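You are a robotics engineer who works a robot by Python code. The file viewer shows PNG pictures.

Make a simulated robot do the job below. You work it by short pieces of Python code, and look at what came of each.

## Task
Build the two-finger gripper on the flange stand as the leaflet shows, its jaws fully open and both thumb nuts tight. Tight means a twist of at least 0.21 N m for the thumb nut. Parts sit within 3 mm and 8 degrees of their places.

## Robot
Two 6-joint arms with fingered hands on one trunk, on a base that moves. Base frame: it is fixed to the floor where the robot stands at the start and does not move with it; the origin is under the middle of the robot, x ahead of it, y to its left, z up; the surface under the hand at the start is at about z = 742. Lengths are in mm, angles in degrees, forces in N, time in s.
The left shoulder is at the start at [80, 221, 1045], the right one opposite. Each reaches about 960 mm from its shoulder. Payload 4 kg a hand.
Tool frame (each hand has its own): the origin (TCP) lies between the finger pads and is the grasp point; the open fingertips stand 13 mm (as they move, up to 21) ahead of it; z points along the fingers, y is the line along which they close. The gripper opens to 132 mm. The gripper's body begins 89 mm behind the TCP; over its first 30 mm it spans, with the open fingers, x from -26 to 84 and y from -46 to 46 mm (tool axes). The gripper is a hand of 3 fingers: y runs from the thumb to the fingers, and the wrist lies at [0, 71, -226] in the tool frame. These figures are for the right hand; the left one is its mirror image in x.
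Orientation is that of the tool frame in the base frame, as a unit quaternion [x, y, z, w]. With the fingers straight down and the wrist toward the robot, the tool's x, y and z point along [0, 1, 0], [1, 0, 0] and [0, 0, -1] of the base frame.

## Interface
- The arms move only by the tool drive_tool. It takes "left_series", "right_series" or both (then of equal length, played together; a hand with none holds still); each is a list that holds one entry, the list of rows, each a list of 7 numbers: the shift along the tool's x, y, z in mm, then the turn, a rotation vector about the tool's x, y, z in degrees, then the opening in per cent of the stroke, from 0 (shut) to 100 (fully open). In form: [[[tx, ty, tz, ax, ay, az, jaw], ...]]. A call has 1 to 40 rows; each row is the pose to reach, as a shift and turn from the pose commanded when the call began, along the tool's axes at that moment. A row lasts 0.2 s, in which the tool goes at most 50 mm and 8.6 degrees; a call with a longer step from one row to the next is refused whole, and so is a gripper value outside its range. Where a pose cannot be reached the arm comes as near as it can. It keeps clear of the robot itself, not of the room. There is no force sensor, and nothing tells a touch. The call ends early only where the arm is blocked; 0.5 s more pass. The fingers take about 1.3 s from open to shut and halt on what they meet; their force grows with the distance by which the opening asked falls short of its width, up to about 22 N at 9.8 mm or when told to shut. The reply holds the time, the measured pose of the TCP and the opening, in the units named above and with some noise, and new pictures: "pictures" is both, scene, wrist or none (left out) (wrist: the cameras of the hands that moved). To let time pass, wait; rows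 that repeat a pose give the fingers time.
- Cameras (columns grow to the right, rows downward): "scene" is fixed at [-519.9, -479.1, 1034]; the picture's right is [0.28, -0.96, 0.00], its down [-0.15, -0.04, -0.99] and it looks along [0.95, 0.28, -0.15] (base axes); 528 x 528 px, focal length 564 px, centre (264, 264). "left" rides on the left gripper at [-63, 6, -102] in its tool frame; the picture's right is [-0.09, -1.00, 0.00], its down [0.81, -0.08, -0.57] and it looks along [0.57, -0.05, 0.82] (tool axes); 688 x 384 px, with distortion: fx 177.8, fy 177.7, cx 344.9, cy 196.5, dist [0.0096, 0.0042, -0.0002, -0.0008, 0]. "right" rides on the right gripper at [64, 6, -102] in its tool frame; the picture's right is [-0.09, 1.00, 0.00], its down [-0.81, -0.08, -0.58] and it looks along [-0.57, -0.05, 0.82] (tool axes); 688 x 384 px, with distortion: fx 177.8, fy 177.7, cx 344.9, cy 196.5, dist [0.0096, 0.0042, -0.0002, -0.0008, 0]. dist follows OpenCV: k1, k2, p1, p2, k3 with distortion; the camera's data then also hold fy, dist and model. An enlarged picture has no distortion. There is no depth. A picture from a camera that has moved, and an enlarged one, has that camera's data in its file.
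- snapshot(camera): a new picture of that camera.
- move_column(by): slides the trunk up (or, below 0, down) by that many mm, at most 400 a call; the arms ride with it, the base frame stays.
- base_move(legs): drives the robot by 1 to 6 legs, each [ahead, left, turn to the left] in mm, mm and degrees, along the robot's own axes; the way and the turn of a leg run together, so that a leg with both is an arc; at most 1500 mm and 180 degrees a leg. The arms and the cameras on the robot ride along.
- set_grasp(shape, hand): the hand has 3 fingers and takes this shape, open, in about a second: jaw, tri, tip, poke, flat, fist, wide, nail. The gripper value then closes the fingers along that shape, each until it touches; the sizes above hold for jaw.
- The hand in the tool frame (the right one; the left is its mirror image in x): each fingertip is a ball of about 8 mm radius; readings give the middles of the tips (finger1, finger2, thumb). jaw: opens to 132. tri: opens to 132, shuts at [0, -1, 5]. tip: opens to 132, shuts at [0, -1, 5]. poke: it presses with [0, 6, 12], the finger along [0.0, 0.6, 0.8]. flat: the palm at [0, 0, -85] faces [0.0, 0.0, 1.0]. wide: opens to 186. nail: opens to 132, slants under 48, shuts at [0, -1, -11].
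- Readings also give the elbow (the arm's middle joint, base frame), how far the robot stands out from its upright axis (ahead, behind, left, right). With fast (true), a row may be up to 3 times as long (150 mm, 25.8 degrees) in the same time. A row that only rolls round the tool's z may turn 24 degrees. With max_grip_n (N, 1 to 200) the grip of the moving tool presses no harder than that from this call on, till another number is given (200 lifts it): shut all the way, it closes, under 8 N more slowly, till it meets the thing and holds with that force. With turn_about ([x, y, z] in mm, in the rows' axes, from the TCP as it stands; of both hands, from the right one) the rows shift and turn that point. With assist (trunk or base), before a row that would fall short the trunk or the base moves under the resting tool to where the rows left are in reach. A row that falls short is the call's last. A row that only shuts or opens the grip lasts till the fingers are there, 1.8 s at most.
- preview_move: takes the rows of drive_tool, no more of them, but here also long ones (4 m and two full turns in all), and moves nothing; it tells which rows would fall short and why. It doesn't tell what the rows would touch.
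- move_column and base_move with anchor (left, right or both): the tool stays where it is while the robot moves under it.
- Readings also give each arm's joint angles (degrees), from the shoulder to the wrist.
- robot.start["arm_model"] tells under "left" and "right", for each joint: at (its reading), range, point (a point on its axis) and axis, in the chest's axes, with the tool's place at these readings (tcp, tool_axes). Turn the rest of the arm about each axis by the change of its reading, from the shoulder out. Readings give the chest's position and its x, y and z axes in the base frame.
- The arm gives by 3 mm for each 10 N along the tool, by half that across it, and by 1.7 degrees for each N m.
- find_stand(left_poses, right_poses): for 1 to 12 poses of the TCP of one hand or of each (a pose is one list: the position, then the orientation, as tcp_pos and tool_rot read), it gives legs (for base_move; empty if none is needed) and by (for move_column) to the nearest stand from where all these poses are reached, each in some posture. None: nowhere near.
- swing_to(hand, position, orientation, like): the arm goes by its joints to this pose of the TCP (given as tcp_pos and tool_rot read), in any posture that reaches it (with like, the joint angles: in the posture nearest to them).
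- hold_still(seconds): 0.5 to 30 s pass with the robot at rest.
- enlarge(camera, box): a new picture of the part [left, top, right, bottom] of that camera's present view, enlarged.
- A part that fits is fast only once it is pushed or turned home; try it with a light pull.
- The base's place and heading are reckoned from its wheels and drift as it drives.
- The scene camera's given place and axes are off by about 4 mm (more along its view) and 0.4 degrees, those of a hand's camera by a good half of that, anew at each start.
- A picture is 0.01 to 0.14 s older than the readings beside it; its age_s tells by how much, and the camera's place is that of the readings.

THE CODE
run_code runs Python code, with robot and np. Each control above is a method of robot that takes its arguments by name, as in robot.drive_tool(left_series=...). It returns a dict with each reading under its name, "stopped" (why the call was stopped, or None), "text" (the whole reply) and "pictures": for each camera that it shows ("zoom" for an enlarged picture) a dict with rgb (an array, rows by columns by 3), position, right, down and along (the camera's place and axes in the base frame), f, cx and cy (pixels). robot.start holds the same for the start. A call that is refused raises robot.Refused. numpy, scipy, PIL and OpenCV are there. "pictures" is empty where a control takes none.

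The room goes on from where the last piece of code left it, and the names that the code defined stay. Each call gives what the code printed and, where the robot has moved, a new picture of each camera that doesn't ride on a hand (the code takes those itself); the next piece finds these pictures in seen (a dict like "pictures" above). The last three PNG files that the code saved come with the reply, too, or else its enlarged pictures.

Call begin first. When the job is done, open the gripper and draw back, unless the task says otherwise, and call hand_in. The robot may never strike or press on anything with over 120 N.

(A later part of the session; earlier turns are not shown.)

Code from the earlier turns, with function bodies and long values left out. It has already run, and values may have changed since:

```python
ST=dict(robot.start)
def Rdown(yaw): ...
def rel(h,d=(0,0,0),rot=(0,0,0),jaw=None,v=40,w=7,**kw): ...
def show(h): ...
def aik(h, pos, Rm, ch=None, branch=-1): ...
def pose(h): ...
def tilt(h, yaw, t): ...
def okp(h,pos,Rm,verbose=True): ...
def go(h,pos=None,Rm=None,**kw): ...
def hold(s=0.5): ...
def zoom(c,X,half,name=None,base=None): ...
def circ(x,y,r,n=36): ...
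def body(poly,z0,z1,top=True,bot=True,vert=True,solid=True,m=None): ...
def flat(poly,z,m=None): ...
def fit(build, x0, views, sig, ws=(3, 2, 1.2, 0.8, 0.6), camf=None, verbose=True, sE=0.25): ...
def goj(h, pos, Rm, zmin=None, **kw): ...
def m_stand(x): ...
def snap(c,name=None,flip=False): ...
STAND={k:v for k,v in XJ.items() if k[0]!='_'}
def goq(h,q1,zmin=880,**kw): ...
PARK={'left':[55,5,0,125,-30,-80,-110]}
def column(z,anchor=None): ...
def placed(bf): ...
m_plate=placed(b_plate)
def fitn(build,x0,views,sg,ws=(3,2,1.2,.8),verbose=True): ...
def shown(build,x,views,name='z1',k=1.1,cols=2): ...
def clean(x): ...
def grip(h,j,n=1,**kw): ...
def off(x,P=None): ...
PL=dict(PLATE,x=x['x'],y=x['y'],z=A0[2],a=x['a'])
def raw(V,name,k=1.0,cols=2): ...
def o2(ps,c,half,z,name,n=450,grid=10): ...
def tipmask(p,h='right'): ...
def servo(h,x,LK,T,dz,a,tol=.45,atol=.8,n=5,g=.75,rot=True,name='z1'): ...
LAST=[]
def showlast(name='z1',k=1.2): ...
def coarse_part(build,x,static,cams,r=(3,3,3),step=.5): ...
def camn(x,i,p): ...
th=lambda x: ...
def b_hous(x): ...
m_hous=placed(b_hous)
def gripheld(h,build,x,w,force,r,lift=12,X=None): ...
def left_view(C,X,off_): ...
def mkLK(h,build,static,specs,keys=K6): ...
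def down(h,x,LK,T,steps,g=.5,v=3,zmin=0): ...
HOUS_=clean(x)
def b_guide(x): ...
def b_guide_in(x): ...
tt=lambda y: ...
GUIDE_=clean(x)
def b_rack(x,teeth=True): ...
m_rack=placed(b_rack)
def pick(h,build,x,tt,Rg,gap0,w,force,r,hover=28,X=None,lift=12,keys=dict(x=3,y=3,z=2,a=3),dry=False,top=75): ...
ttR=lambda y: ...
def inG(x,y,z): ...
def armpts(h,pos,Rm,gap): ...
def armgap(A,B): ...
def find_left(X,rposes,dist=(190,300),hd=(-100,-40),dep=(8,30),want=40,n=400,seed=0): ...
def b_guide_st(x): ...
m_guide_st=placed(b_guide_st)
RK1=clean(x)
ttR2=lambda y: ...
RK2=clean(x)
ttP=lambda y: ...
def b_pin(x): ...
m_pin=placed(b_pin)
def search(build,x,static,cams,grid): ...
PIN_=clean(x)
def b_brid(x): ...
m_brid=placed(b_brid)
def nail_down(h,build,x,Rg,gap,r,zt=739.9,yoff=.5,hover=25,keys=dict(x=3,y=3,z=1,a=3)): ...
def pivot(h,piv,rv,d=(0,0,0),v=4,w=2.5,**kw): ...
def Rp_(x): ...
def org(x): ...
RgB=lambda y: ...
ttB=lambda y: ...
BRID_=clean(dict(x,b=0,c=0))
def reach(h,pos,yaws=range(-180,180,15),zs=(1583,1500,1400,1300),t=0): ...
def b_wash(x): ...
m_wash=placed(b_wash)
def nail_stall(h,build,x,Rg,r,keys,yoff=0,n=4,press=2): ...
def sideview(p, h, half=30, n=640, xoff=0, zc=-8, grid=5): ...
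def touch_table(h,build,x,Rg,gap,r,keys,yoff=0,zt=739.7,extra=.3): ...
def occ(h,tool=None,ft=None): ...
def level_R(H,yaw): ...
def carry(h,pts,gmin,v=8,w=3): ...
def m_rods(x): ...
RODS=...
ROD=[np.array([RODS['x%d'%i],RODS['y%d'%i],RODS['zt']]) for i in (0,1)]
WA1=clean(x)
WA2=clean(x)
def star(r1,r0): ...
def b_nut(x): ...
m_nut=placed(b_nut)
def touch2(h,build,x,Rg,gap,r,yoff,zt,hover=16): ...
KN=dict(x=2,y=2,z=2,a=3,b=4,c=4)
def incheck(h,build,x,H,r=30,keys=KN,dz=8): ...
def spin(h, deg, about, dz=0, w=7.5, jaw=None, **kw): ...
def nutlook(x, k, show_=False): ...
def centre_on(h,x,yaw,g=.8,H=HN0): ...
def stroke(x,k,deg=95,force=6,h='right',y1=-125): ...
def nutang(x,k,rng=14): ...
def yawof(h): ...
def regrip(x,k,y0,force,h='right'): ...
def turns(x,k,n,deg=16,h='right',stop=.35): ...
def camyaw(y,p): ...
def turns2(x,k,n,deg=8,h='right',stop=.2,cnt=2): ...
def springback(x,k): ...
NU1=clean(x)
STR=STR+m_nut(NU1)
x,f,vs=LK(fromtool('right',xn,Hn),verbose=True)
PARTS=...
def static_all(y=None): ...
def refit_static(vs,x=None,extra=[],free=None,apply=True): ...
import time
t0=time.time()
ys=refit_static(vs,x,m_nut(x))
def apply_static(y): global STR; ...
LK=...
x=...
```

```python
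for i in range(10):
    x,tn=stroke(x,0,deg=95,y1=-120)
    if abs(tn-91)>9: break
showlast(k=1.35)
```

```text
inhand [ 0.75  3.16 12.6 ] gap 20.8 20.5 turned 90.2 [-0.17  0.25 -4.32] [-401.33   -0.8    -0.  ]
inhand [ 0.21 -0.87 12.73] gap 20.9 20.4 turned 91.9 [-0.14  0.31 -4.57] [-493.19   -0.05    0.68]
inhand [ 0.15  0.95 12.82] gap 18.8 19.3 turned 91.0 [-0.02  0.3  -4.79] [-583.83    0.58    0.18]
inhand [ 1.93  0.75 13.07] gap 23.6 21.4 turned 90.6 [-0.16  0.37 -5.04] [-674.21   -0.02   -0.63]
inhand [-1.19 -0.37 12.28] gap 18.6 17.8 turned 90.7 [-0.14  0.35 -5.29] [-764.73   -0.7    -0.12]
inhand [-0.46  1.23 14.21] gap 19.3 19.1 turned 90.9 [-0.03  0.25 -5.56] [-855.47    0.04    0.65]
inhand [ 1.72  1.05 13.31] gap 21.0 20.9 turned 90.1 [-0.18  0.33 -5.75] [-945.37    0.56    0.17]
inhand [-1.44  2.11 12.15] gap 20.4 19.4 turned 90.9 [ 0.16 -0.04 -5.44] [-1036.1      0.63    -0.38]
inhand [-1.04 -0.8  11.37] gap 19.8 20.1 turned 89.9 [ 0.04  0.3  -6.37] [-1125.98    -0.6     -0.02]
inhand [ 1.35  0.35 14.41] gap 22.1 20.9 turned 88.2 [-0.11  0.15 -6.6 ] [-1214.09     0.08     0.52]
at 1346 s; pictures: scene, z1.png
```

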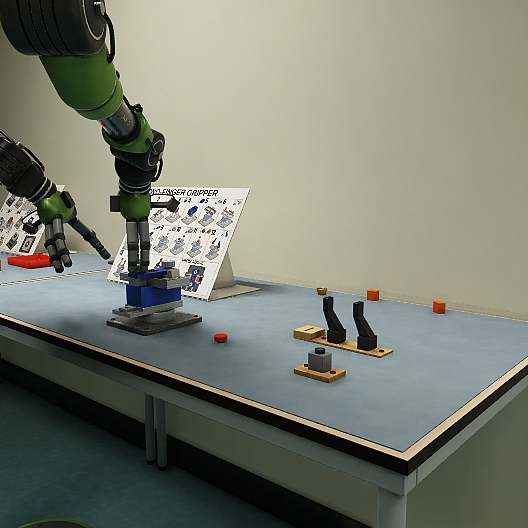

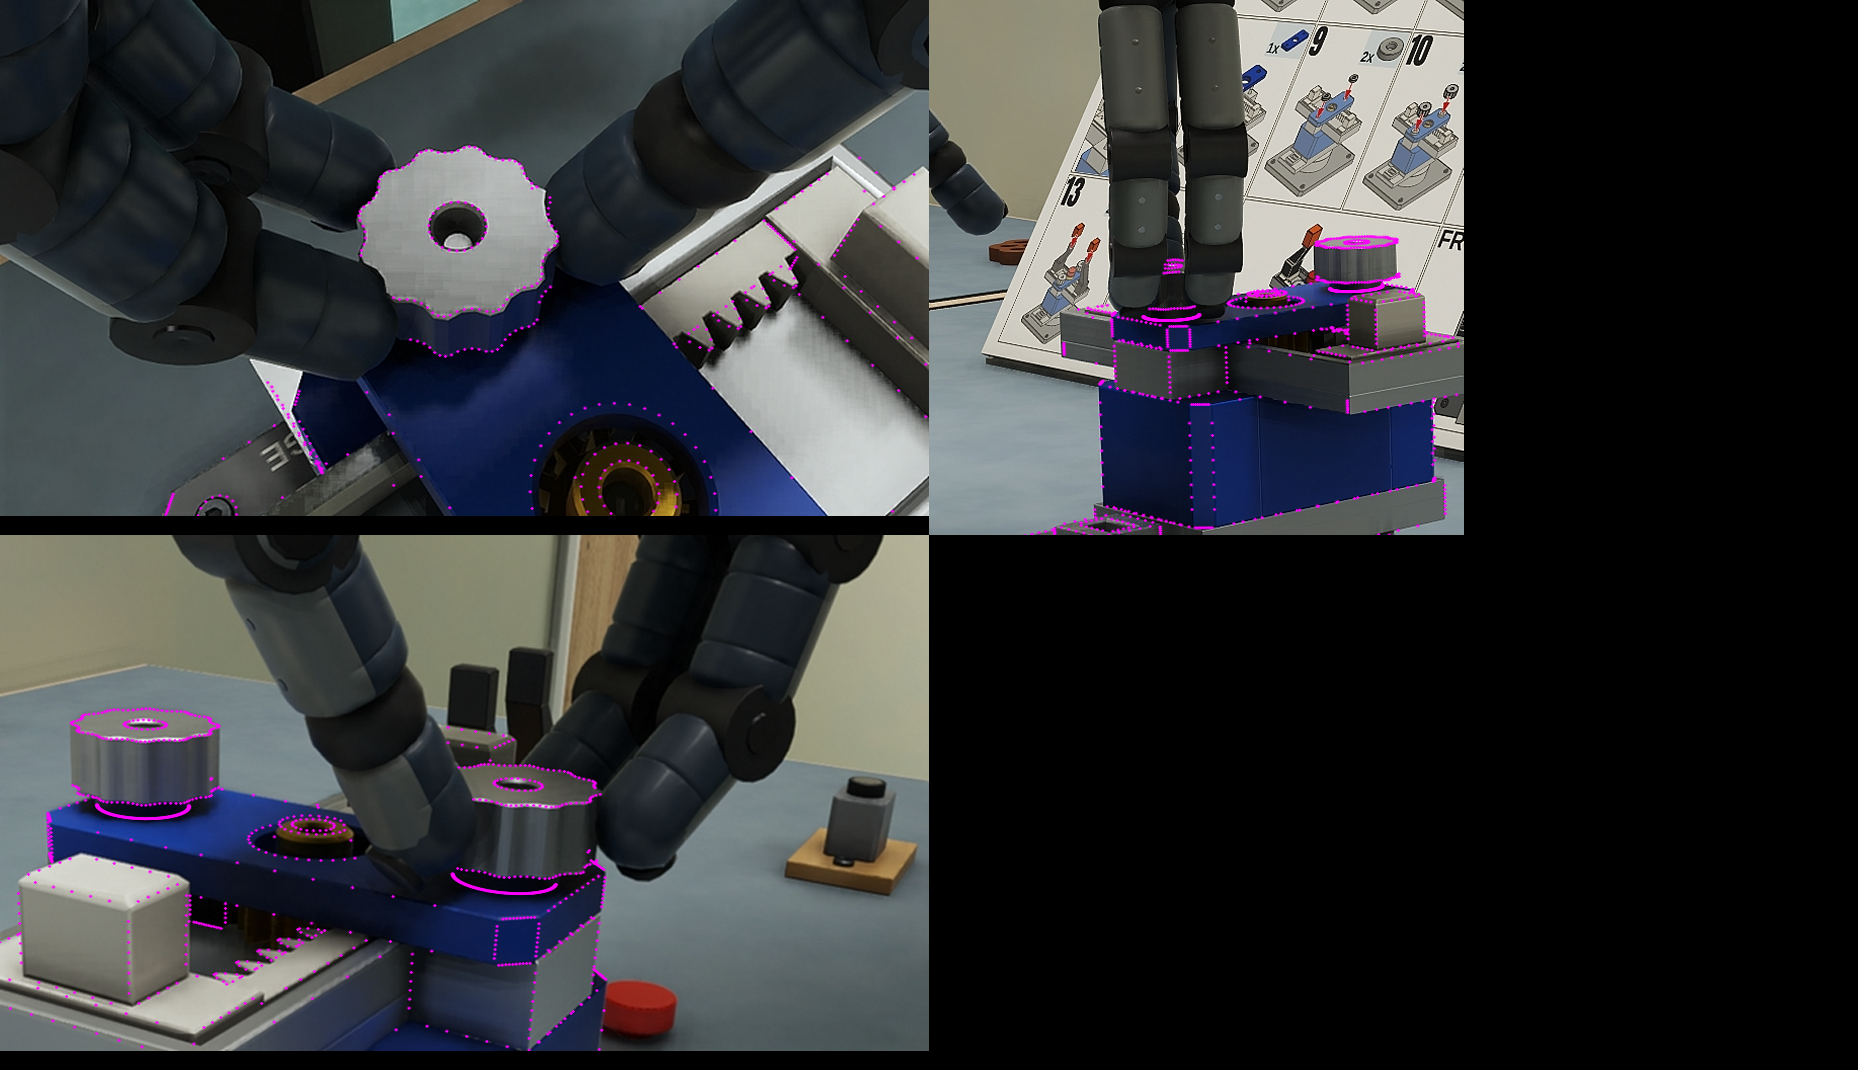

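```python
for j in range(3):
    x=regrip(x,0,-25,6);x,stuck=turns(x,0,6)
    if stuck: break
for j in range(2):
    x=regrip(x,0,-40,12);x,stuck=turns2(x,0,9)
    if stuck: break
showlast(k=1.35)
```

```text
regrip [-1.2   0.7  12.53] gap 19.2 [[11.6, 17.8, 5.3], [-11.9, 18.2, 5.6], [-0.6, -19.1, 4.3]] [-0.11 -0.23 -6.59] [-1214.1      0.24     0.14]
  yaw -40.7 nut -1227.5 d 13.4 gap 19.2 [[11.6, 17.8, 5.3], [-11.6, 17.3, 6.3], [-0.6, -19.1, 4.3]]
  yaw -56.9 nut -1243.1 d 15.6 gap 19.2 [[11.6, 17.8, 5.3], [-11.6, 17.3, 6.3], [-0.6, -19.1, 4.3]]
  yaw -73.0 nut -1258.7 d 15.6 gap 19.2 [[11.6, 17.8, 5.3], [-11.6, 17.3, 6.3], [-0.6, -19.1, 4.3]]
  yaw -89.0 nut -1274.5 d 15.8 gap 19.2 [[11.6, 17.8, 5.3], [-11.6, 17.3, 6.3], [-0.6, -19.1, 4.3]]
  yaw -105.0 nut -1288.7 d 14.1 gap 19.2 [[12.4, 16.7, 5.2], [-12.1, 16.2, 5.0], [-0.6, -19.7, 4.0]]
  yaw -121.1 nut -1303.3 d 14.6 gap 20.5 [[12.4, 16.7, 5.2], [-12.1, 16.2, 5.0], [-0.6, -19.7, 4.0]]
regrip [-0.1  -1.69 13.76] gap 20.5 [[11.3, 17.9, 5.1], [-11.7, 19.7, 5.8], [-0.4, -18.6, 4.3]] [-0.07 -0.2  -6.79] [-1302.9      0.32    -0.29]
  yaw -41.0 nut -1314.0 d 10.9 gap 20.4 [[11.3, 17.9, 5.1], [-11.7, 19.7, 5.8], [-0.4, -18.6, 4.3]]
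  yaw -56.7 nut -1328.2 d 14.2 gap 20.4 [[11.3, 17.9, 5.1], [-11.7, 19.7, 5.8], [-0.4, -18.6, 4.3]]
  yaw -72.6 nut -1341.9 d 13.7 gap 20.4 [[11.3, 17.9, 5.1], [-11.7, 19.1, 5.4], [-0.4, -18.6, 4.3]]
  yaw -88.8 nut -1352.9 d 11.0 gap 19.8 [[11.3, 17.9, 5.1], [-12.5, 18.1, 5.0], [-0.4, -18.6, 4.3]]
  yaw -104.6 nut -1366.6 d 13.7 gap 19.8 [[11.3, 17.9, 5.1], [-11.8, 17.1, 5.1], [0.1, -19.5, 3.9]]
  yaw -120.7 nut -1375.0 d 8.3 gap 19.8 [[12.4, 18.5, 4.5], [-11.9, 15.4, 4.0], [0.1, -19.5, 3.9]]
regrip [-0.54  3.17 11.01] gap 20.9 [[11.6, 18.5, 4.5], [-12.0, 17.4, 5.7], [-0.6, -18.7, 3.6]] [ 0.09 -0.11 -6.89] [-1374.43    -0.17    -0.48]
  yaw -41.1 nut -1374.6 d 0.4 gap 20.1 [[11.4, 18.3, 4.7], [-12.0, 17.4, 5.7], [-0.6, -18.7, 3.6]]
  yaw -56.9 nut -1375.0 d 0.4 gap 19.8 [[11.4, 18.3, 4.7], [-12.5, 14.8, 4.7], [-0.6, -18.7, 3.6]]
regrip [ 0.08  0.99 13.5 ] gap 19.7 [[11.7, 17.2, 6.4], [-11.7, 18.1, 4.5], [-0.4, -17.8, 3.6]] [ 0.05  0.05 -6.97] [-1375.01    -0.16     0.02]
  lag read 0.4 cam 0.3 nut -1376.2 d 1.2 gap 19.1 [[11.8, 16.6, 5.0], [-11.5, 17.0, 5.3], [-0.4, -17.8, 3.6]]
  lag read 0.2 cam 0.34 nut -1383.0 d 6.8 gap 19.1 [[11.8, 16.6, 5.0], [-11.5, 17.0, 5.3], [-0.4, -17.8, 3.6]]
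  lag read 0.28 cam 0.3 nut -1389.4 d 6.4 gap 19.1 [[11.8, 16.6, 5.0], [-11.1, 18.9, 4.7], [-0.4, -17.8, 3.6]]
  lag read 0.25 cam 0.27 nut -1397.2 d 7.8 gap 19.1 [[11.8, 16.6, 5.0], [-11.1, 18.9, 4.7], [-0.4, -17.8, 3.6]]
  lag read 0.32 cam 0.26 nut -1403.2 d 6.0 gap 18.7 [[11.8, 16.6, 5.0], [-11.1, 18.9, 4.7], [-0.4, -17.8, 3.6]]
  lag read 0.42 cam 0.4 nut -1409.5 d 6.3 gap 18.7 [[11.8, 16.6, 5.0], [-11.1, 18.9, 4.7], [-0.4, -17.8, 3.6]]
  lag read 0.44 cam 0.4 nut -1417.0 d 7.5 gap 18.7 [[11.8, 16.6, 5.0], [-11.1, 18.9, 4.7], [-0.4, -17.8, 3.6]]
  lag read 0.28 cam 0.24 nut -1422.3 d 5.3 gap 18.7 [[11.8, 16.6, 5.0], [-11.1, 18.9, 4.7], [-0.4, -17.8, 3.6]]
  lag read 0.34 cam 0.54 nut -1421.7 d -0.6 gap 18.8 [[12.6, 16.0, 5.4], [-11.1, 18.9, 4.7], [-0.4, -17.8, 3.6]]
regrip [-0.06  1.76 12.01] gap 19.8 [[11.9, 18.2, 5.6], [-12.2, 19.4, 5.5], [-0.2, -18.5, 3.5]] [ 0.12  0.1  -7.02] [-1421.3     -0.19     0.1 ]
  lag read 0.52 cam 0.49 nut -1421.9 d 0.7 gap 19.7 [[11.9, 18.2, 5.6], [-12.2, 19.4, 5.5], [-0.2, -18.5, 3.5]]
  lag read 0.33 cam 0.52 nut -1421.7 d -0.2 gap 19.8 [[11.8, 16.4, 4.8], [-12.2, 19.4, 5.5], [-0.6, -18.1, 3.3]]
  lag read 0.29 cam 0.45 nut -1421.9 d 0.2 gap 19.7 [[11.8, 16.4, 4.8], [-12.2, 19.4, 5.5], [-0.6, -18.1, 3.3]]
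at 1402 s; pictures: scene, z1.png
```

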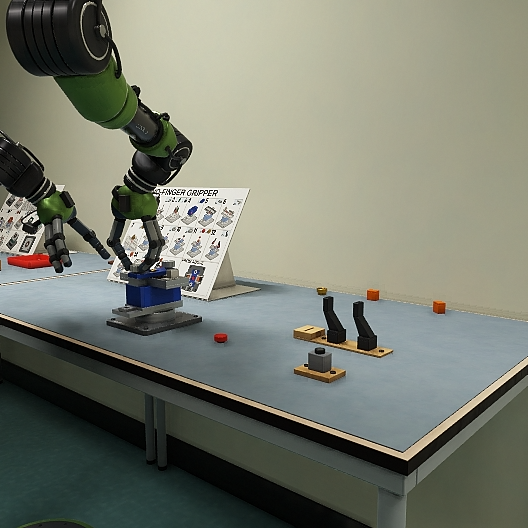

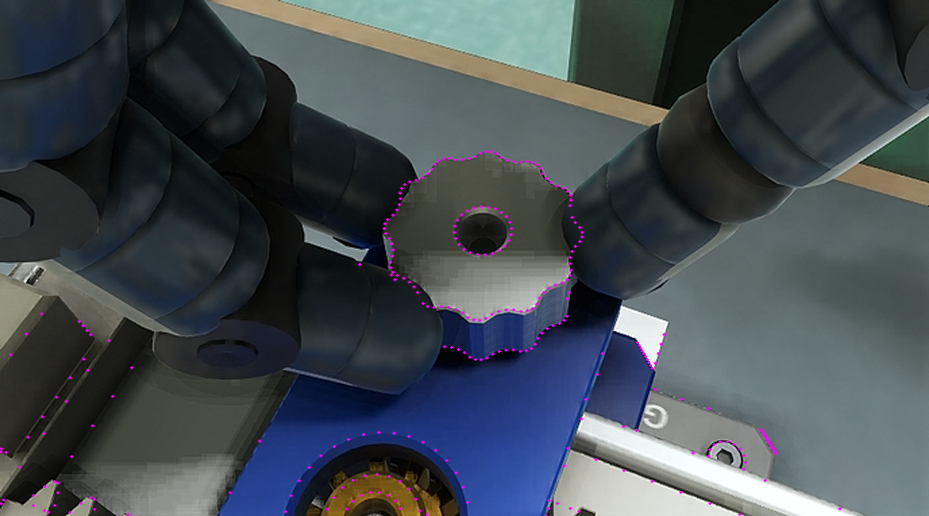

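```python
x=regrip(x,0,-38,200);grip('right',0,2);x,stuck=turns2(x,0,10,cnt=4);x=springback(x,0)
x=nutlook(x,0);print(off(x,ROD[0]));showlast(k=1.35)
```

```text
regrip [ 0.01  1.17 12.94] gap 20.7 [[11.3, 18.2, 5.1], [-11.8, 17.6, 5.2], [0.0, -17.8, 2.6]] [ 0.09  0.1  -7.  ] [-1421.44    -0.17    -0.02]
  lag read 0.49 cam 0.34 nut -1423.2 d 1.9 gap 20.3 [[11.3, 18.2, 5.1], [-11.8, 17.2, 5.0], [0.0, -17.8, 2.6]]
  lag read 0.95 cam 1.0 nut -1429.8 d 6.6 gap 20.3 [[11.3, 18.2, 5.1], [-11.8, 17.2, 5.0], [0.0, -17.8, 2.6]]
  lag read 0.79 cam 0.79 nut -1435.6 d 5.8 gap 20.3 [[11.8, 17.5, 5.8], [-11.8, 17.2, 5.0], [0.0, -17.8, 2.6]]
  lag read 0.89 cam 0.79 nut -1435.3 d -0.3 gap 20.2 [[12.0, 16.2, 4.1], [-11.8, 18.1, 4.1], [0.0, -17.8, 2.6]]
  lag read 0.62 cam 0.48 nut -1441.5 d 6.2 gap 20.2 [[11.9, 15.5, 4.5], [-11.8, 18.1, 4.1], [0.0, -17.8, 2.6]]
  lag read 0.51 cam 0.46 nut -1449.0 d 7.5 gap 20.2 [[11.9, 15.5, 4.5], [-11.8, 18.1, 4.1], [0.0, -17.8, 2.6]]
  lag read 0.66 cam 0.46 nut -1456.7 d 7.7 gap 20.3 [[11.9, 15.5, 4.5], [-11.8, 18.1, 4.1], [0.0, -17.8, 2.6]]
  lag read 0.82 cam 0.79 nut -1463.4 d 6.8 gap 20.3 [[11.9, 15.5, 4.5], [-11.8, 18.1, 4.1], [0.0, -17.8, 2.6]]
  lag read 0.66 cam 0.73 nut -1470.4 d 7.0 gap 20.3 [[11.9, 15.5, 4.5], [-11.8, 18.1, 4.1], [0.0, -17.8, 2.6]]
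  lag read 0.81 cam 0.83 nut -1477.7 d 7.3 gap 20.5 [[11.9, 15.5, 4.5], [-11.8, 18.1, 4.1], [0.0, -17.8, 2.6]]
[[ -122.05  -117.09 -1477.59]
 [ -122.05  -117.09 -1477.52]
 [ -122.62  -117.65 -1476.28]
 [ -122.62  -117.65 -1476.38]]
spring [ 0.57  0.56 -1.22]
(array([-0.16,  0.3 , -7.02]), array([-1476.57,    -0.47,    -0.45]))
at 1420 s; pictures: scene, z1.png
```

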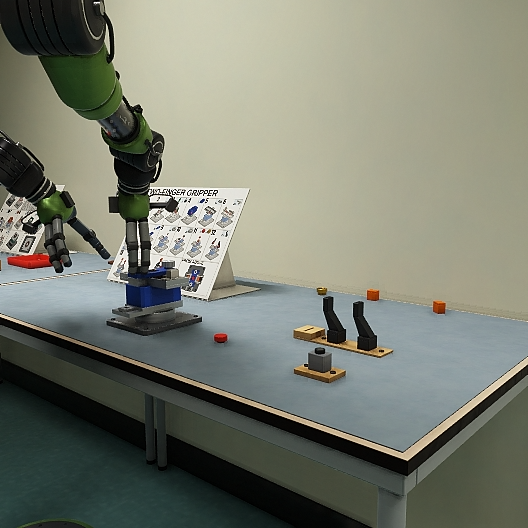

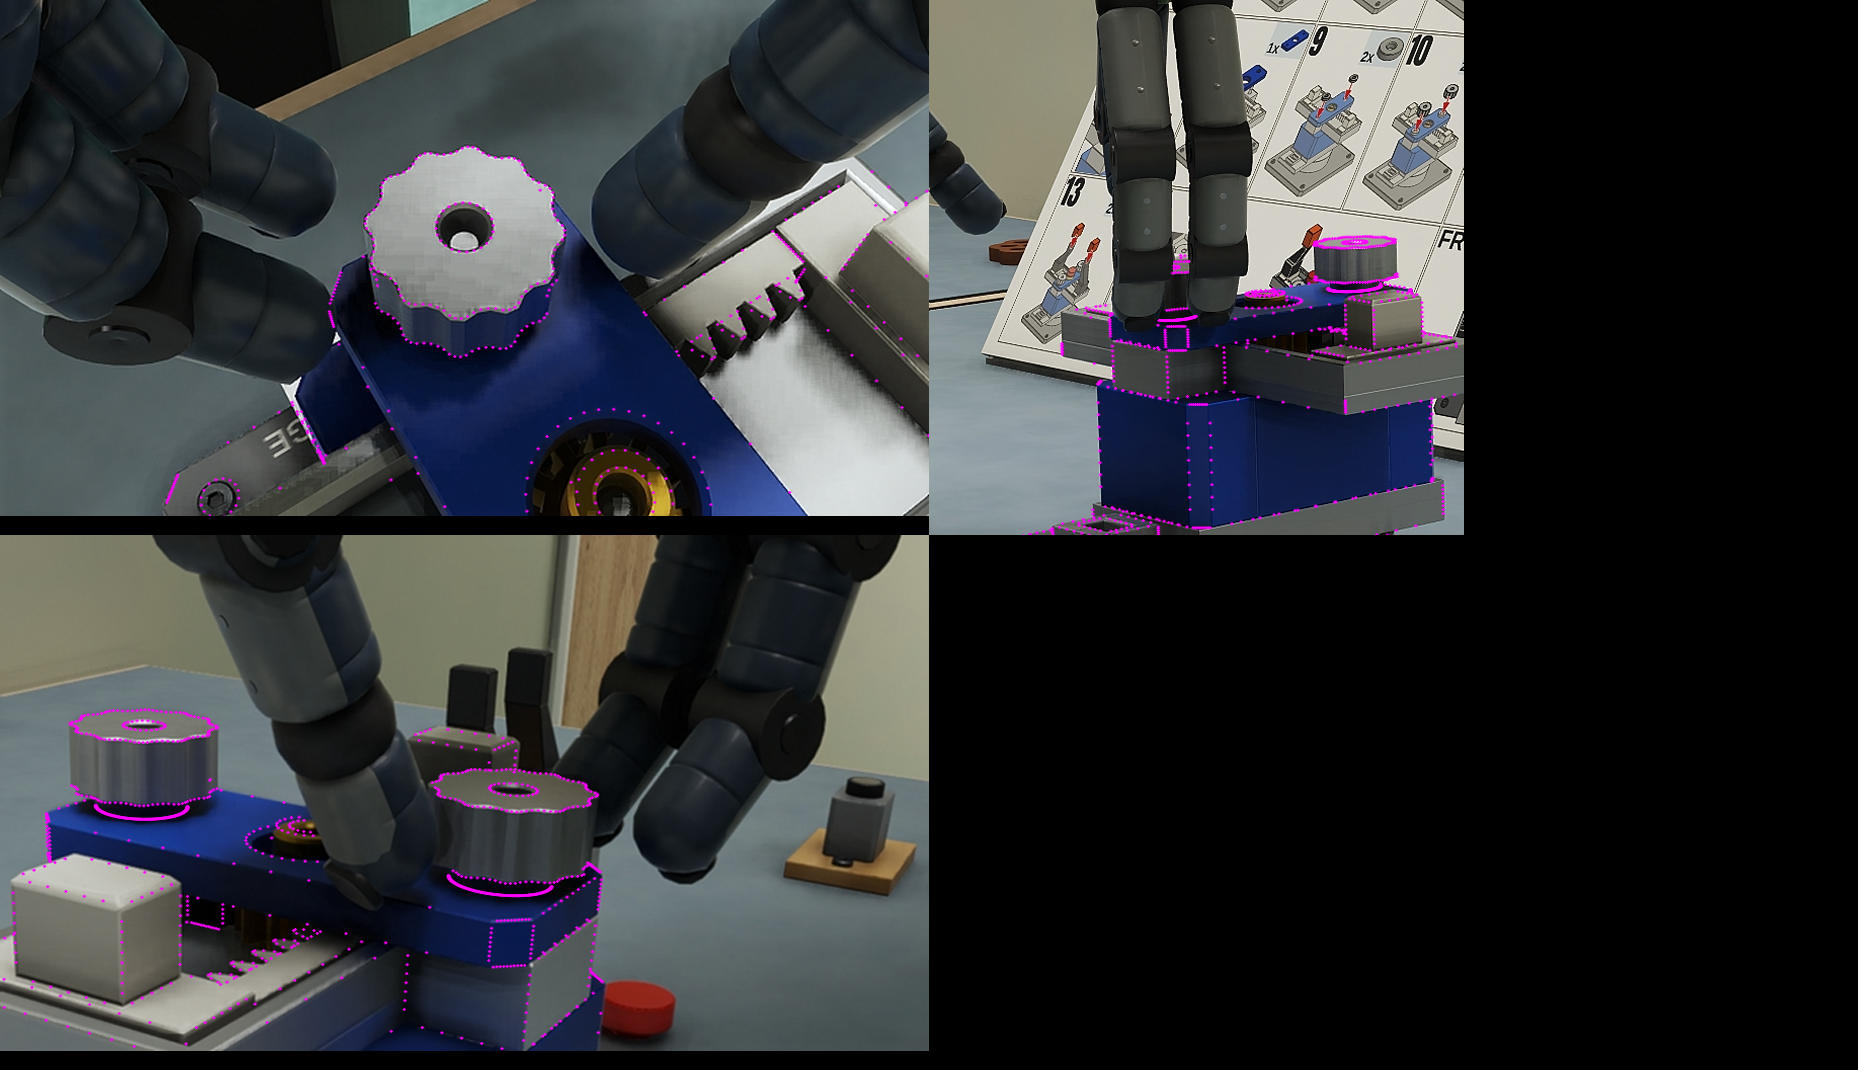

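```python
x=regrip(x,0,-60,200);grip('right',0,2);x,stuck=turns2(x,0,6,cnt=3);x=springback(x,0)
x=nutlook(x,0);print(off(x,ROD[0]));NU2=clean(x)
PARTS['n2']=[m_nut,NU2]
rel('right',[0,0,32],v=10)
x=PARTS['n1'][1];del PARTS['n1'];STR=static_all()
go('right',org(x)+[0,0,45],Rdown(-62),v=15);go('right',org(x)+[0,0,22],Rdown(-62),v=8)
x=nutlook(x,1);print(off(x,ROD[1]));showlast(k=1.35)
```

```text
regrip [ 2.53 -0.61 12.92] gap 20.6 [[11.7, 20.0, 4.9], [-11.7, 16.8, 5.3], [0.3, -15.0, 3.5]] [-0.01  0.18 -6.98] [-1476.85     0.22     0.07]
  lag read 0.67 cam 1.01 nut -1477.6 d 1.0 gap 20.5 [[12.5, 19.2, 5.0], [-11.7, 16.8, 5.3], [0.3, -15.0, 3.5]]
  lag read 1.1 cam 1.42 nut -1483.5 d 5.9 gap 20.5 [[12.5, 19.2, 5.0], [-11.7, 16.8, 5.3], [-0.6, -16.4, 2.9]]
  lag read 0.89 cam 1.26 nut -1491.2 d 7.7 gap 20.4 [[12.5, 19.2, 5.0], [-11.7, 16.8, 5.3], [-0.6, -16.4, 2.9]]
  lag read 0.84 cam 1.1 nut -1498.6 d 7.4 gap 20.4 [[12.5, 19.2, 5.0], [-11.7, 16.8, 5.3], [-0.6, -16.4, 2.9]]
  lag read 0.89 cam 1.32 nut -1505.2 d 6.6 gap 20.0 [[12.5, 19.2, 5.0], [-11.7, 16.8, 5.3], [-0.6, -16.4, 2.9]]
  lag read 0.66 cam 0.87 nut -1505.1 d -0.2 gap 19.4 [[12.3, 16.7, 5.3], [-11.9, 18.7, 5.0], [-0.6, -16.4, 2.9]]
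[[ -112.89  -107.64 -1505.08]
 [ -112.84  -107.64 -1505.03]
 [ -113.45  -108.11 -1504.52]
 [ -113.45  -108.11 -1504.46]]
spring [ 0.59  0.47 -0.56]
(array([-0.18,  0.31, -7.02]), array([-1504.46,    -0.55,     0.06]))
(array([-0.35, -0.56, -7.11]), array([-1435.94,     0.04,    -0.14]))
at 1439 s; pictures: scene, z1.png
```

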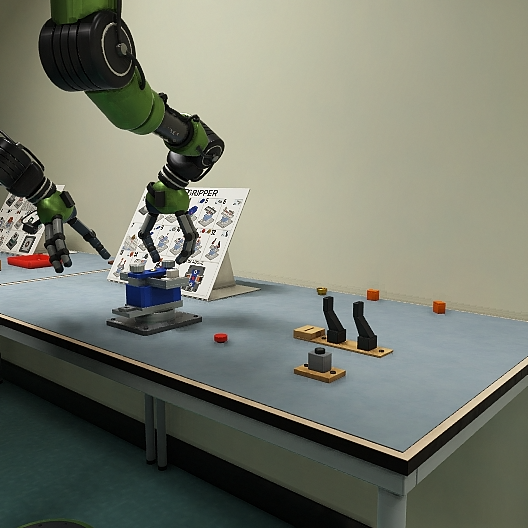

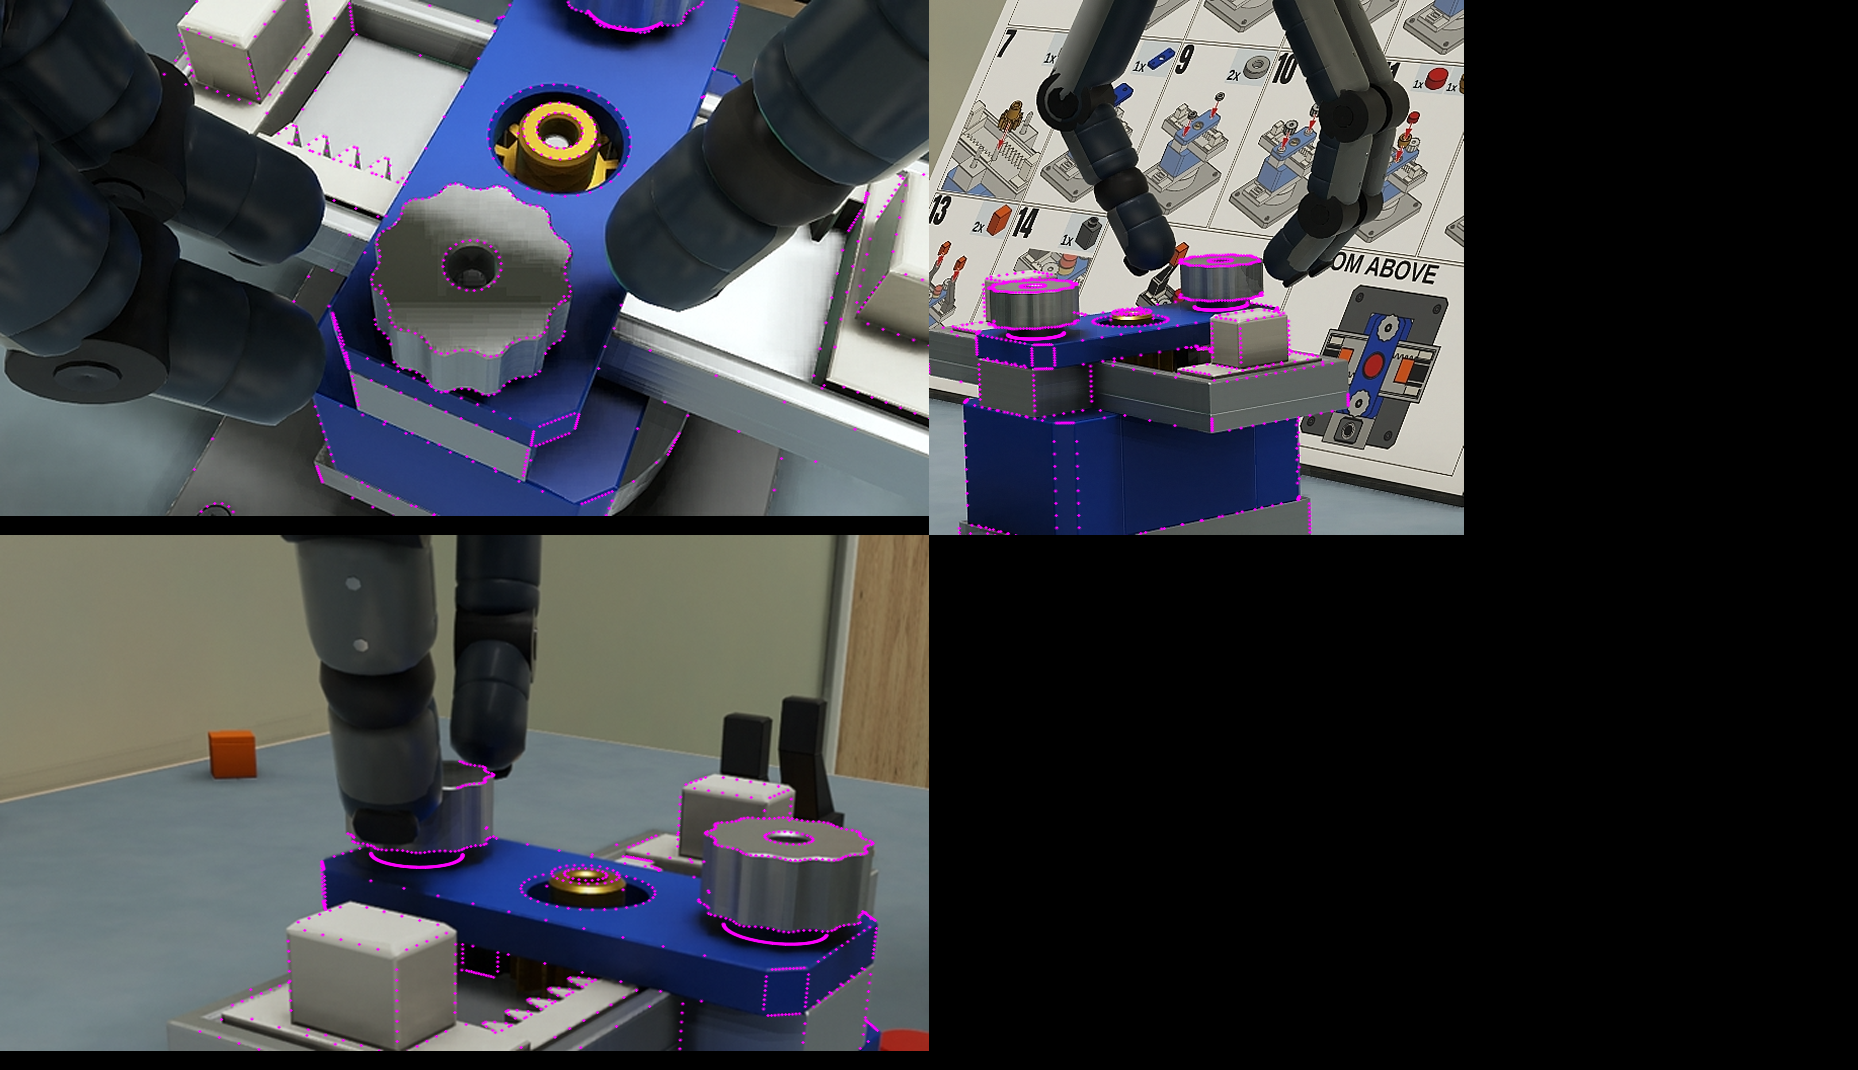

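```python
x=regrip(x,1,-62,200);grip('right',0,2);x,stuck=turns2(x,1,4,cnt=2);x=springback(x,1)
x=nutlook(x,1);print(off(x,ROD[1]));PARTS['n1']=[m_nut,clean(x)];STR=static_all()
rel('right',[0,0,50],v=12);showlast(k=1.35)
```

```text
regrip [-0.36  1.04 10.87] gap 20.7 [[11.4, 18.1, 4.6], [-12.1, 17.1, 4.7], [-0.2, -17.6, 2.9]] [-0.3  -0.69 -7.11] [-1436.13    -0.17    -0.11]
  lag read 0.32 cam 0.42 nut -1436.3 d 0.2 gap 20.0 [[11.4, 18.1, 4.6], [-11.5, 17.5, 5.3], [-0.2, -17.6, 2.9]]
  lag read 0.4 cam 0.43 nut -1436.5 d 0.2 gap 19.5 [[12.6, 15.7, 5.0], [-11.5, 17.5, 5.3], [-0.2, -17.6, 2.9]]
  lag read 0.99 cam 0.93 nut -1437.1 d 0.6 gap 20.0 [[12.6, 15.7, 5.0], [-11.5, 17.5, 5.3], [-0.2, -17.6, 2.9]]
[[  -90.37   -85.03 -1436.9 ]
 [  -90.37   -85.03 -1436.88]
 [  -91.13   -85.95 -1436.12]
 [  -91.16   -85.95 -1436.07]]
spring [ 0.77  0.92 -0.8 ]
(array([-0.32, -0.43, -7.07]), array([-1435.95,    -0.79,    -0.56]))
at 1451 s; pictures: scene, z1.png
```

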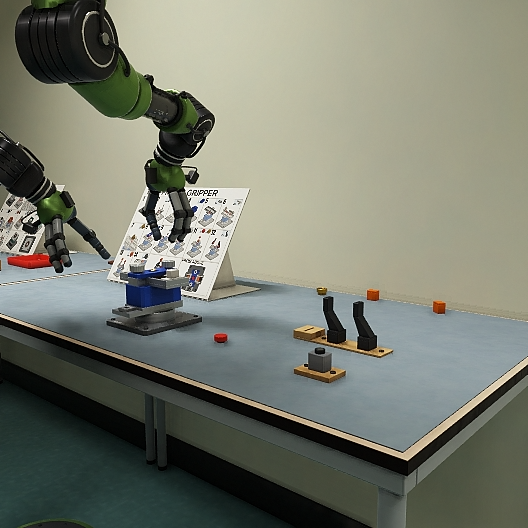

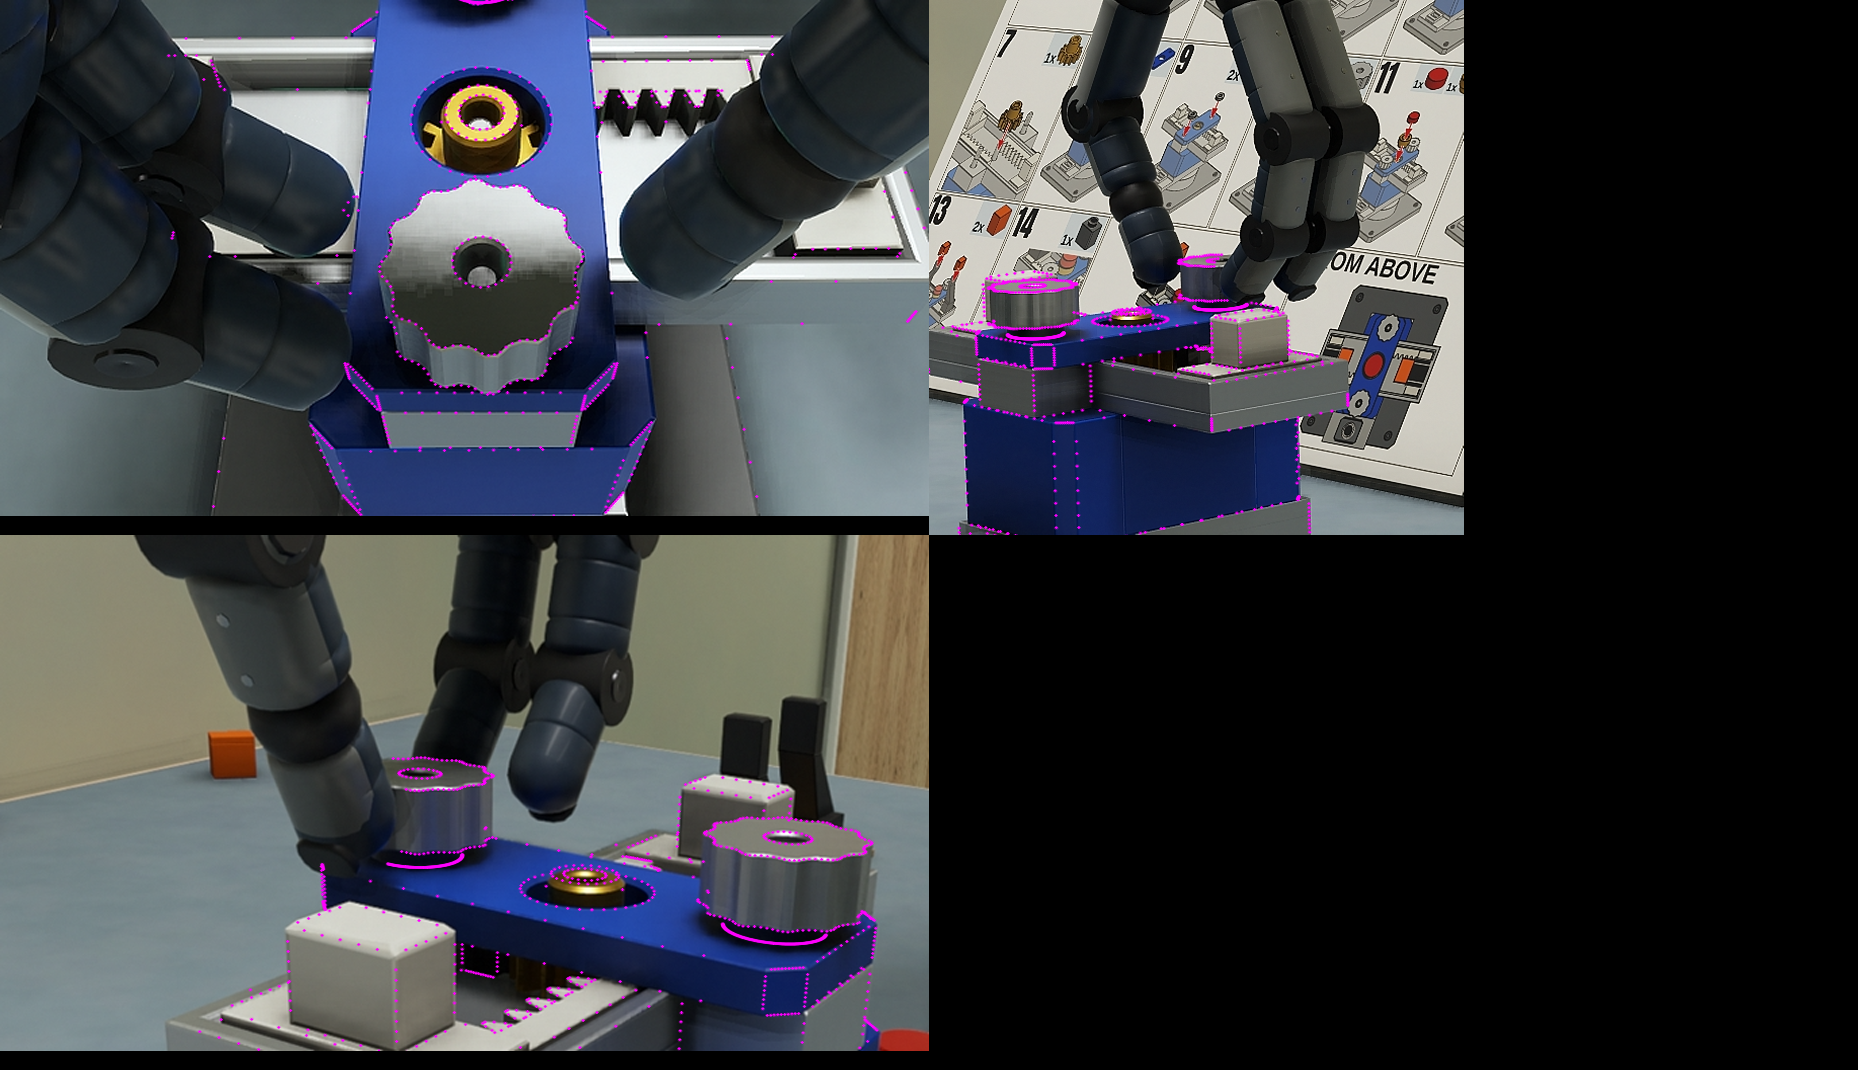

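```python
reach('right',[871,159,756],zs=(1350,1300,1250),yaws=range(-180,180,15))
for z in (866,880,900): print(z,[(yw,round(aik('right',[417.5,243,z],Rdown(yw))[1])) for yw in (90,100,110,120,-90,-70)])
raw([zoom('scene',[871,159,750],25),zoom('scene',[407,51,750],25),zoom('scene',[383,-188,765],35),zoom('scene',[880,-60,750],110)],'z1',1.6)
```

```text
1350 [(-180, 5, 45, -34), (-165, 7, 45, -34), (-150, 20, 48, -37), (165, 21, 48, -36)]
1300 [(-150, 26, 42, -50), (-135, 36, 45, -55), (-120, 24, 51, -60), (135, 25, 50, -60), (150, 36, 45, -55), (165, 25, 42, -50)]
1250 [(-150, 22, 40, -59), (-135, 40, 43, -64), (-120, 41, 47, -70), (-105, 30, 53, -75), (120, 31, 52, -75), (135, 42, 46, -69), (150, 39, 43, -64), (165, 21, 40, -59)]
866 [(90, 9), (100, 13), (110, 17), (120, 22), (-90, 48), (-70, 37)]
880 [(90, 6), (100, 10), (110, 15), (120, 21), (-90, 47), (-70, 35)]
900 [(90, 3), (100, 8), (110, 12), (120, 18), (-90, 46), (-70, 33)]
at 1451 s; pictures: z1.png
```

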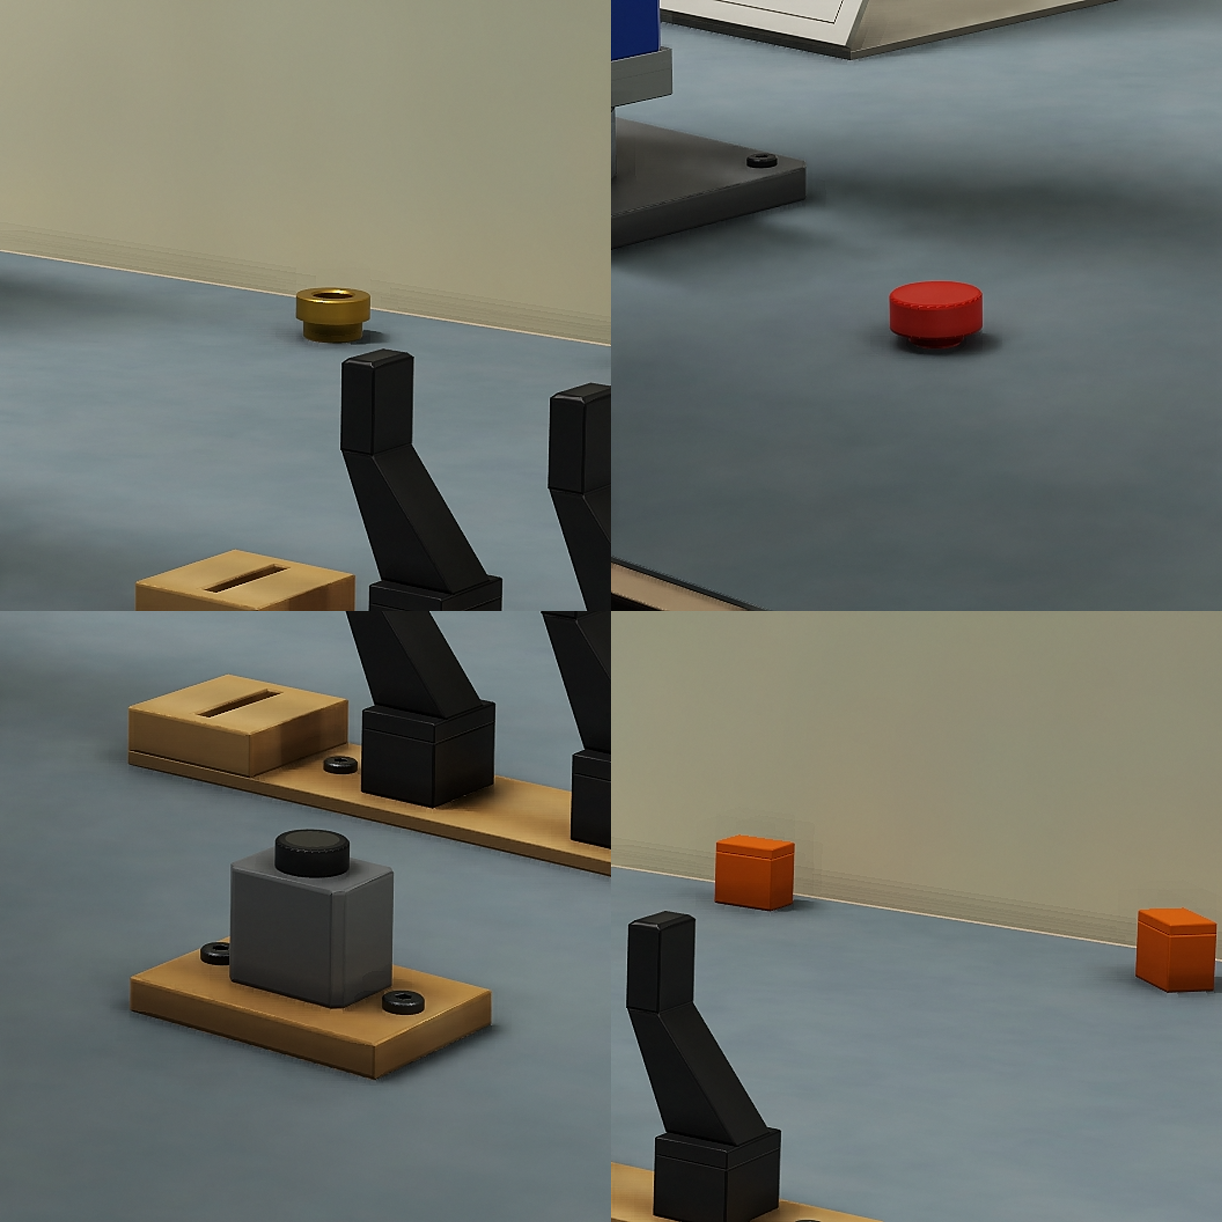

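```python
go('right',[520,150,960],Rdown(-85),v=30)
go('left',[470,470,960],tilt('left',-130,5));go('left',[490,640,1060],tilt('left',-115,5));goq('left',PARK['left'])
go('right',[630,70,950],Rdown(-80),v=30)
goj('right',[630,70,950],Rdown(130),zmin=870);show('right')
go('right',[680,90,1040],Rdown(135));column(1430);show('right')
go('right',[760,120,1010],Rdown(135));column(1260);show('right')
hold(.5);p=snap('right','a')
```

```text
goq box [ 397.  640. 1059.] [ 549. 1128. 1362.]
goj box [629.  63. 945.] [720. 124. 964.] tilt 44
right [630.11  67.97 950.  ] yaw 130.4 z [-0.002, -0.001, -1.0] gap 37.1 q [  -6.2    1.1    0.    89.7  -34.7  -69.7 -117.5] t 1470.5
right [681.64  90.91 884.5 ] yaw 134.8 z [-0.001, -0.006, -1.0] gap 37.1 q [  -8.     9.     0.    94.8  -31.9  -79.2 -127.2] t 1474.2
right [760.2  118.32 837.8 ] yaw 134.7 z [0.004, 0.001, -1.0] gap 37.1 q [  -9.7   25.7    0.    91.9  -31.9  -91.6 -132.9] t 1478.3
at 1479 s; pictures: scene, a.png
```

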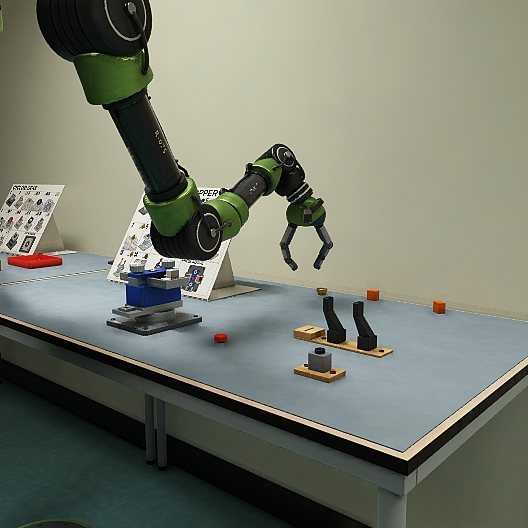

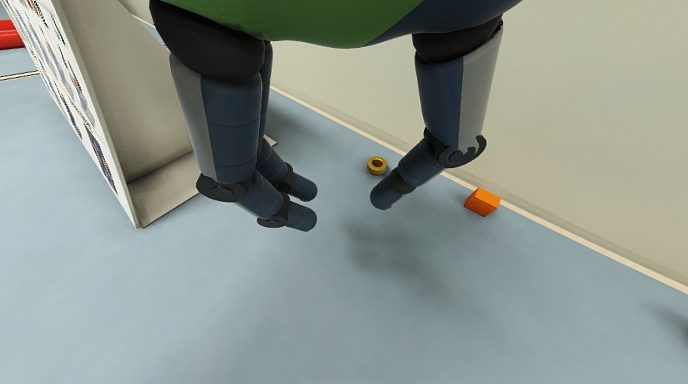

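```python
print(aik('right',*pose('right'))[2],aik('right',[871,159,760],Rdown(135))[2])
vb=zoom('right',[871,159,750],70);vw=zoom('right',[900,60,750],130)
o2([vw],[880,90],130,741.5,'z2',n=900,grid=20);raw([vb],'z1',1.2)
```

```text
[392.8  111.66 940.99] [ 487.02  138.23 1028.36]
at 1479 s; pictures: z2.png, z1.png
```

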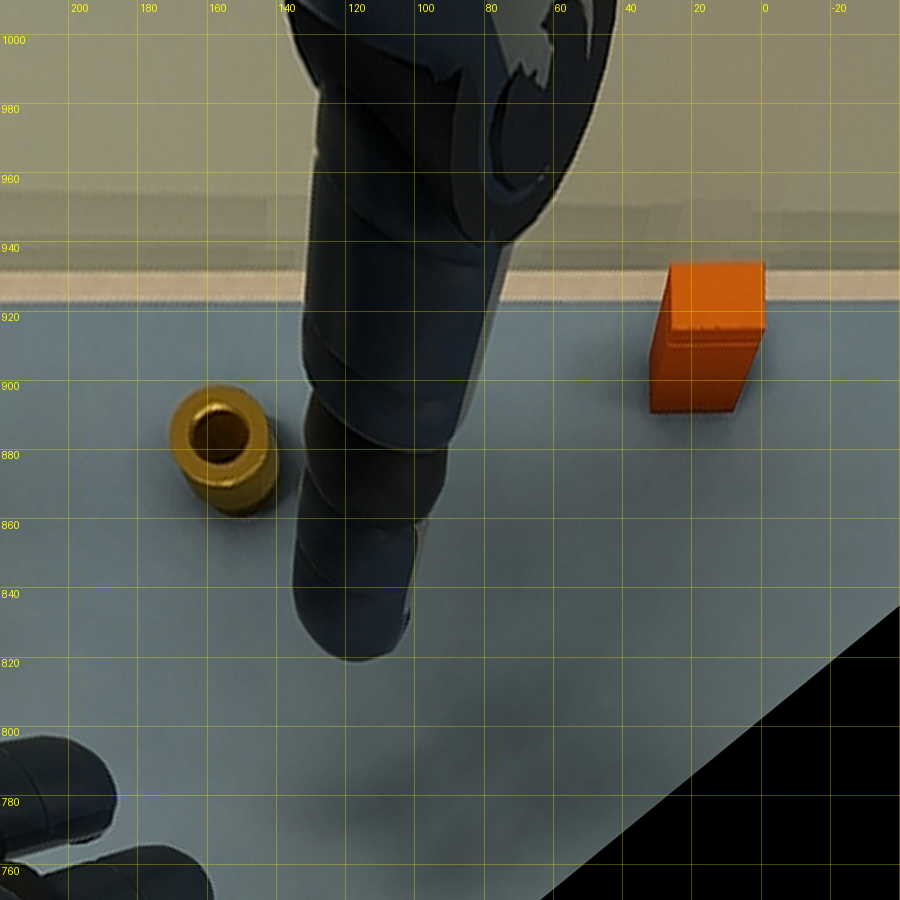

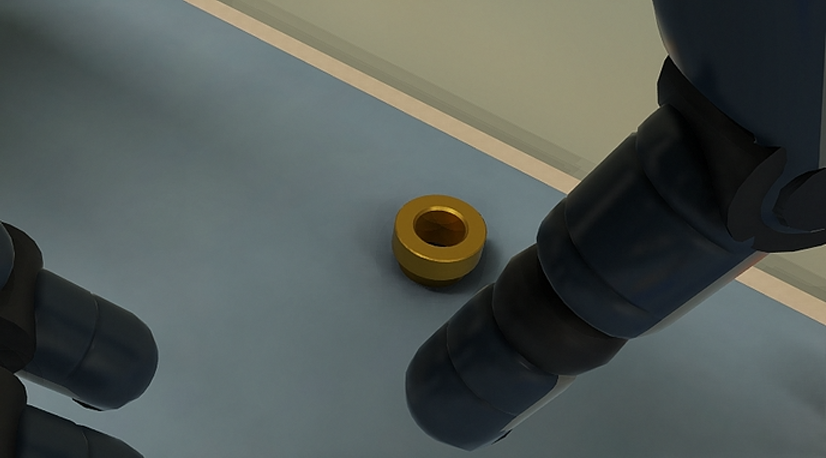

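```python
Rg=Rdown(125)
go('right',[866,151,800],Rg,v=18);hold(.5)
B0=np.array([871,151,752.]);VB=[tipmask(vb),tipmask(zoom('right',B0,30)),zoom('scene',B0,25)]
def b_bush(x):
    return [body(circ(0,0,x['r1'],36),0.4,x['h1'],top=False,vert=True,m=3),body(circ(0,0,x['r2'],36),x['h1']+.3,x['h']-.7,top=False,vert=True,m=3),flat(circ(0,0,x['r2']-.7,36),x['h'],m=2),flat(circ(0,0,x['ri'],30),x['h'],m=2)]
m_bush=placed(b_bush)
x=dict(x=871,y=151,z=741.5,a=0,r1=10.8,r2=13,h1=8,h=18,ri=8)
x=coarse_part(m_bush,x,[],VB[1:2],(5,5,0))
XB=fitn(m_bush,x,VB,dict(x=2,y=2,z=.7,r1=.5,r2=.7,h1=1,h=1.5,ri=.7),ws=(2,1.5,1,.7));shown(m_bush,XB,VB,'z1',1.3);BUSH=clean(XB)
```

```text
fit {'x': (871.22, 0.59), 'y': (149.17, 0.46), 'z': (741.22, 0.62), 'r1': (10.52, 0.2), 'r2': (13.56, 0.1), 'h1': (7.54, 0.21), 'h': (17.16, 0.21), 'ri': (7.96, 0.11)} n [236, 185, 256] med [0.29, 0.09, 0.17]
at 1481 s; pictures: scene, z1.png
```

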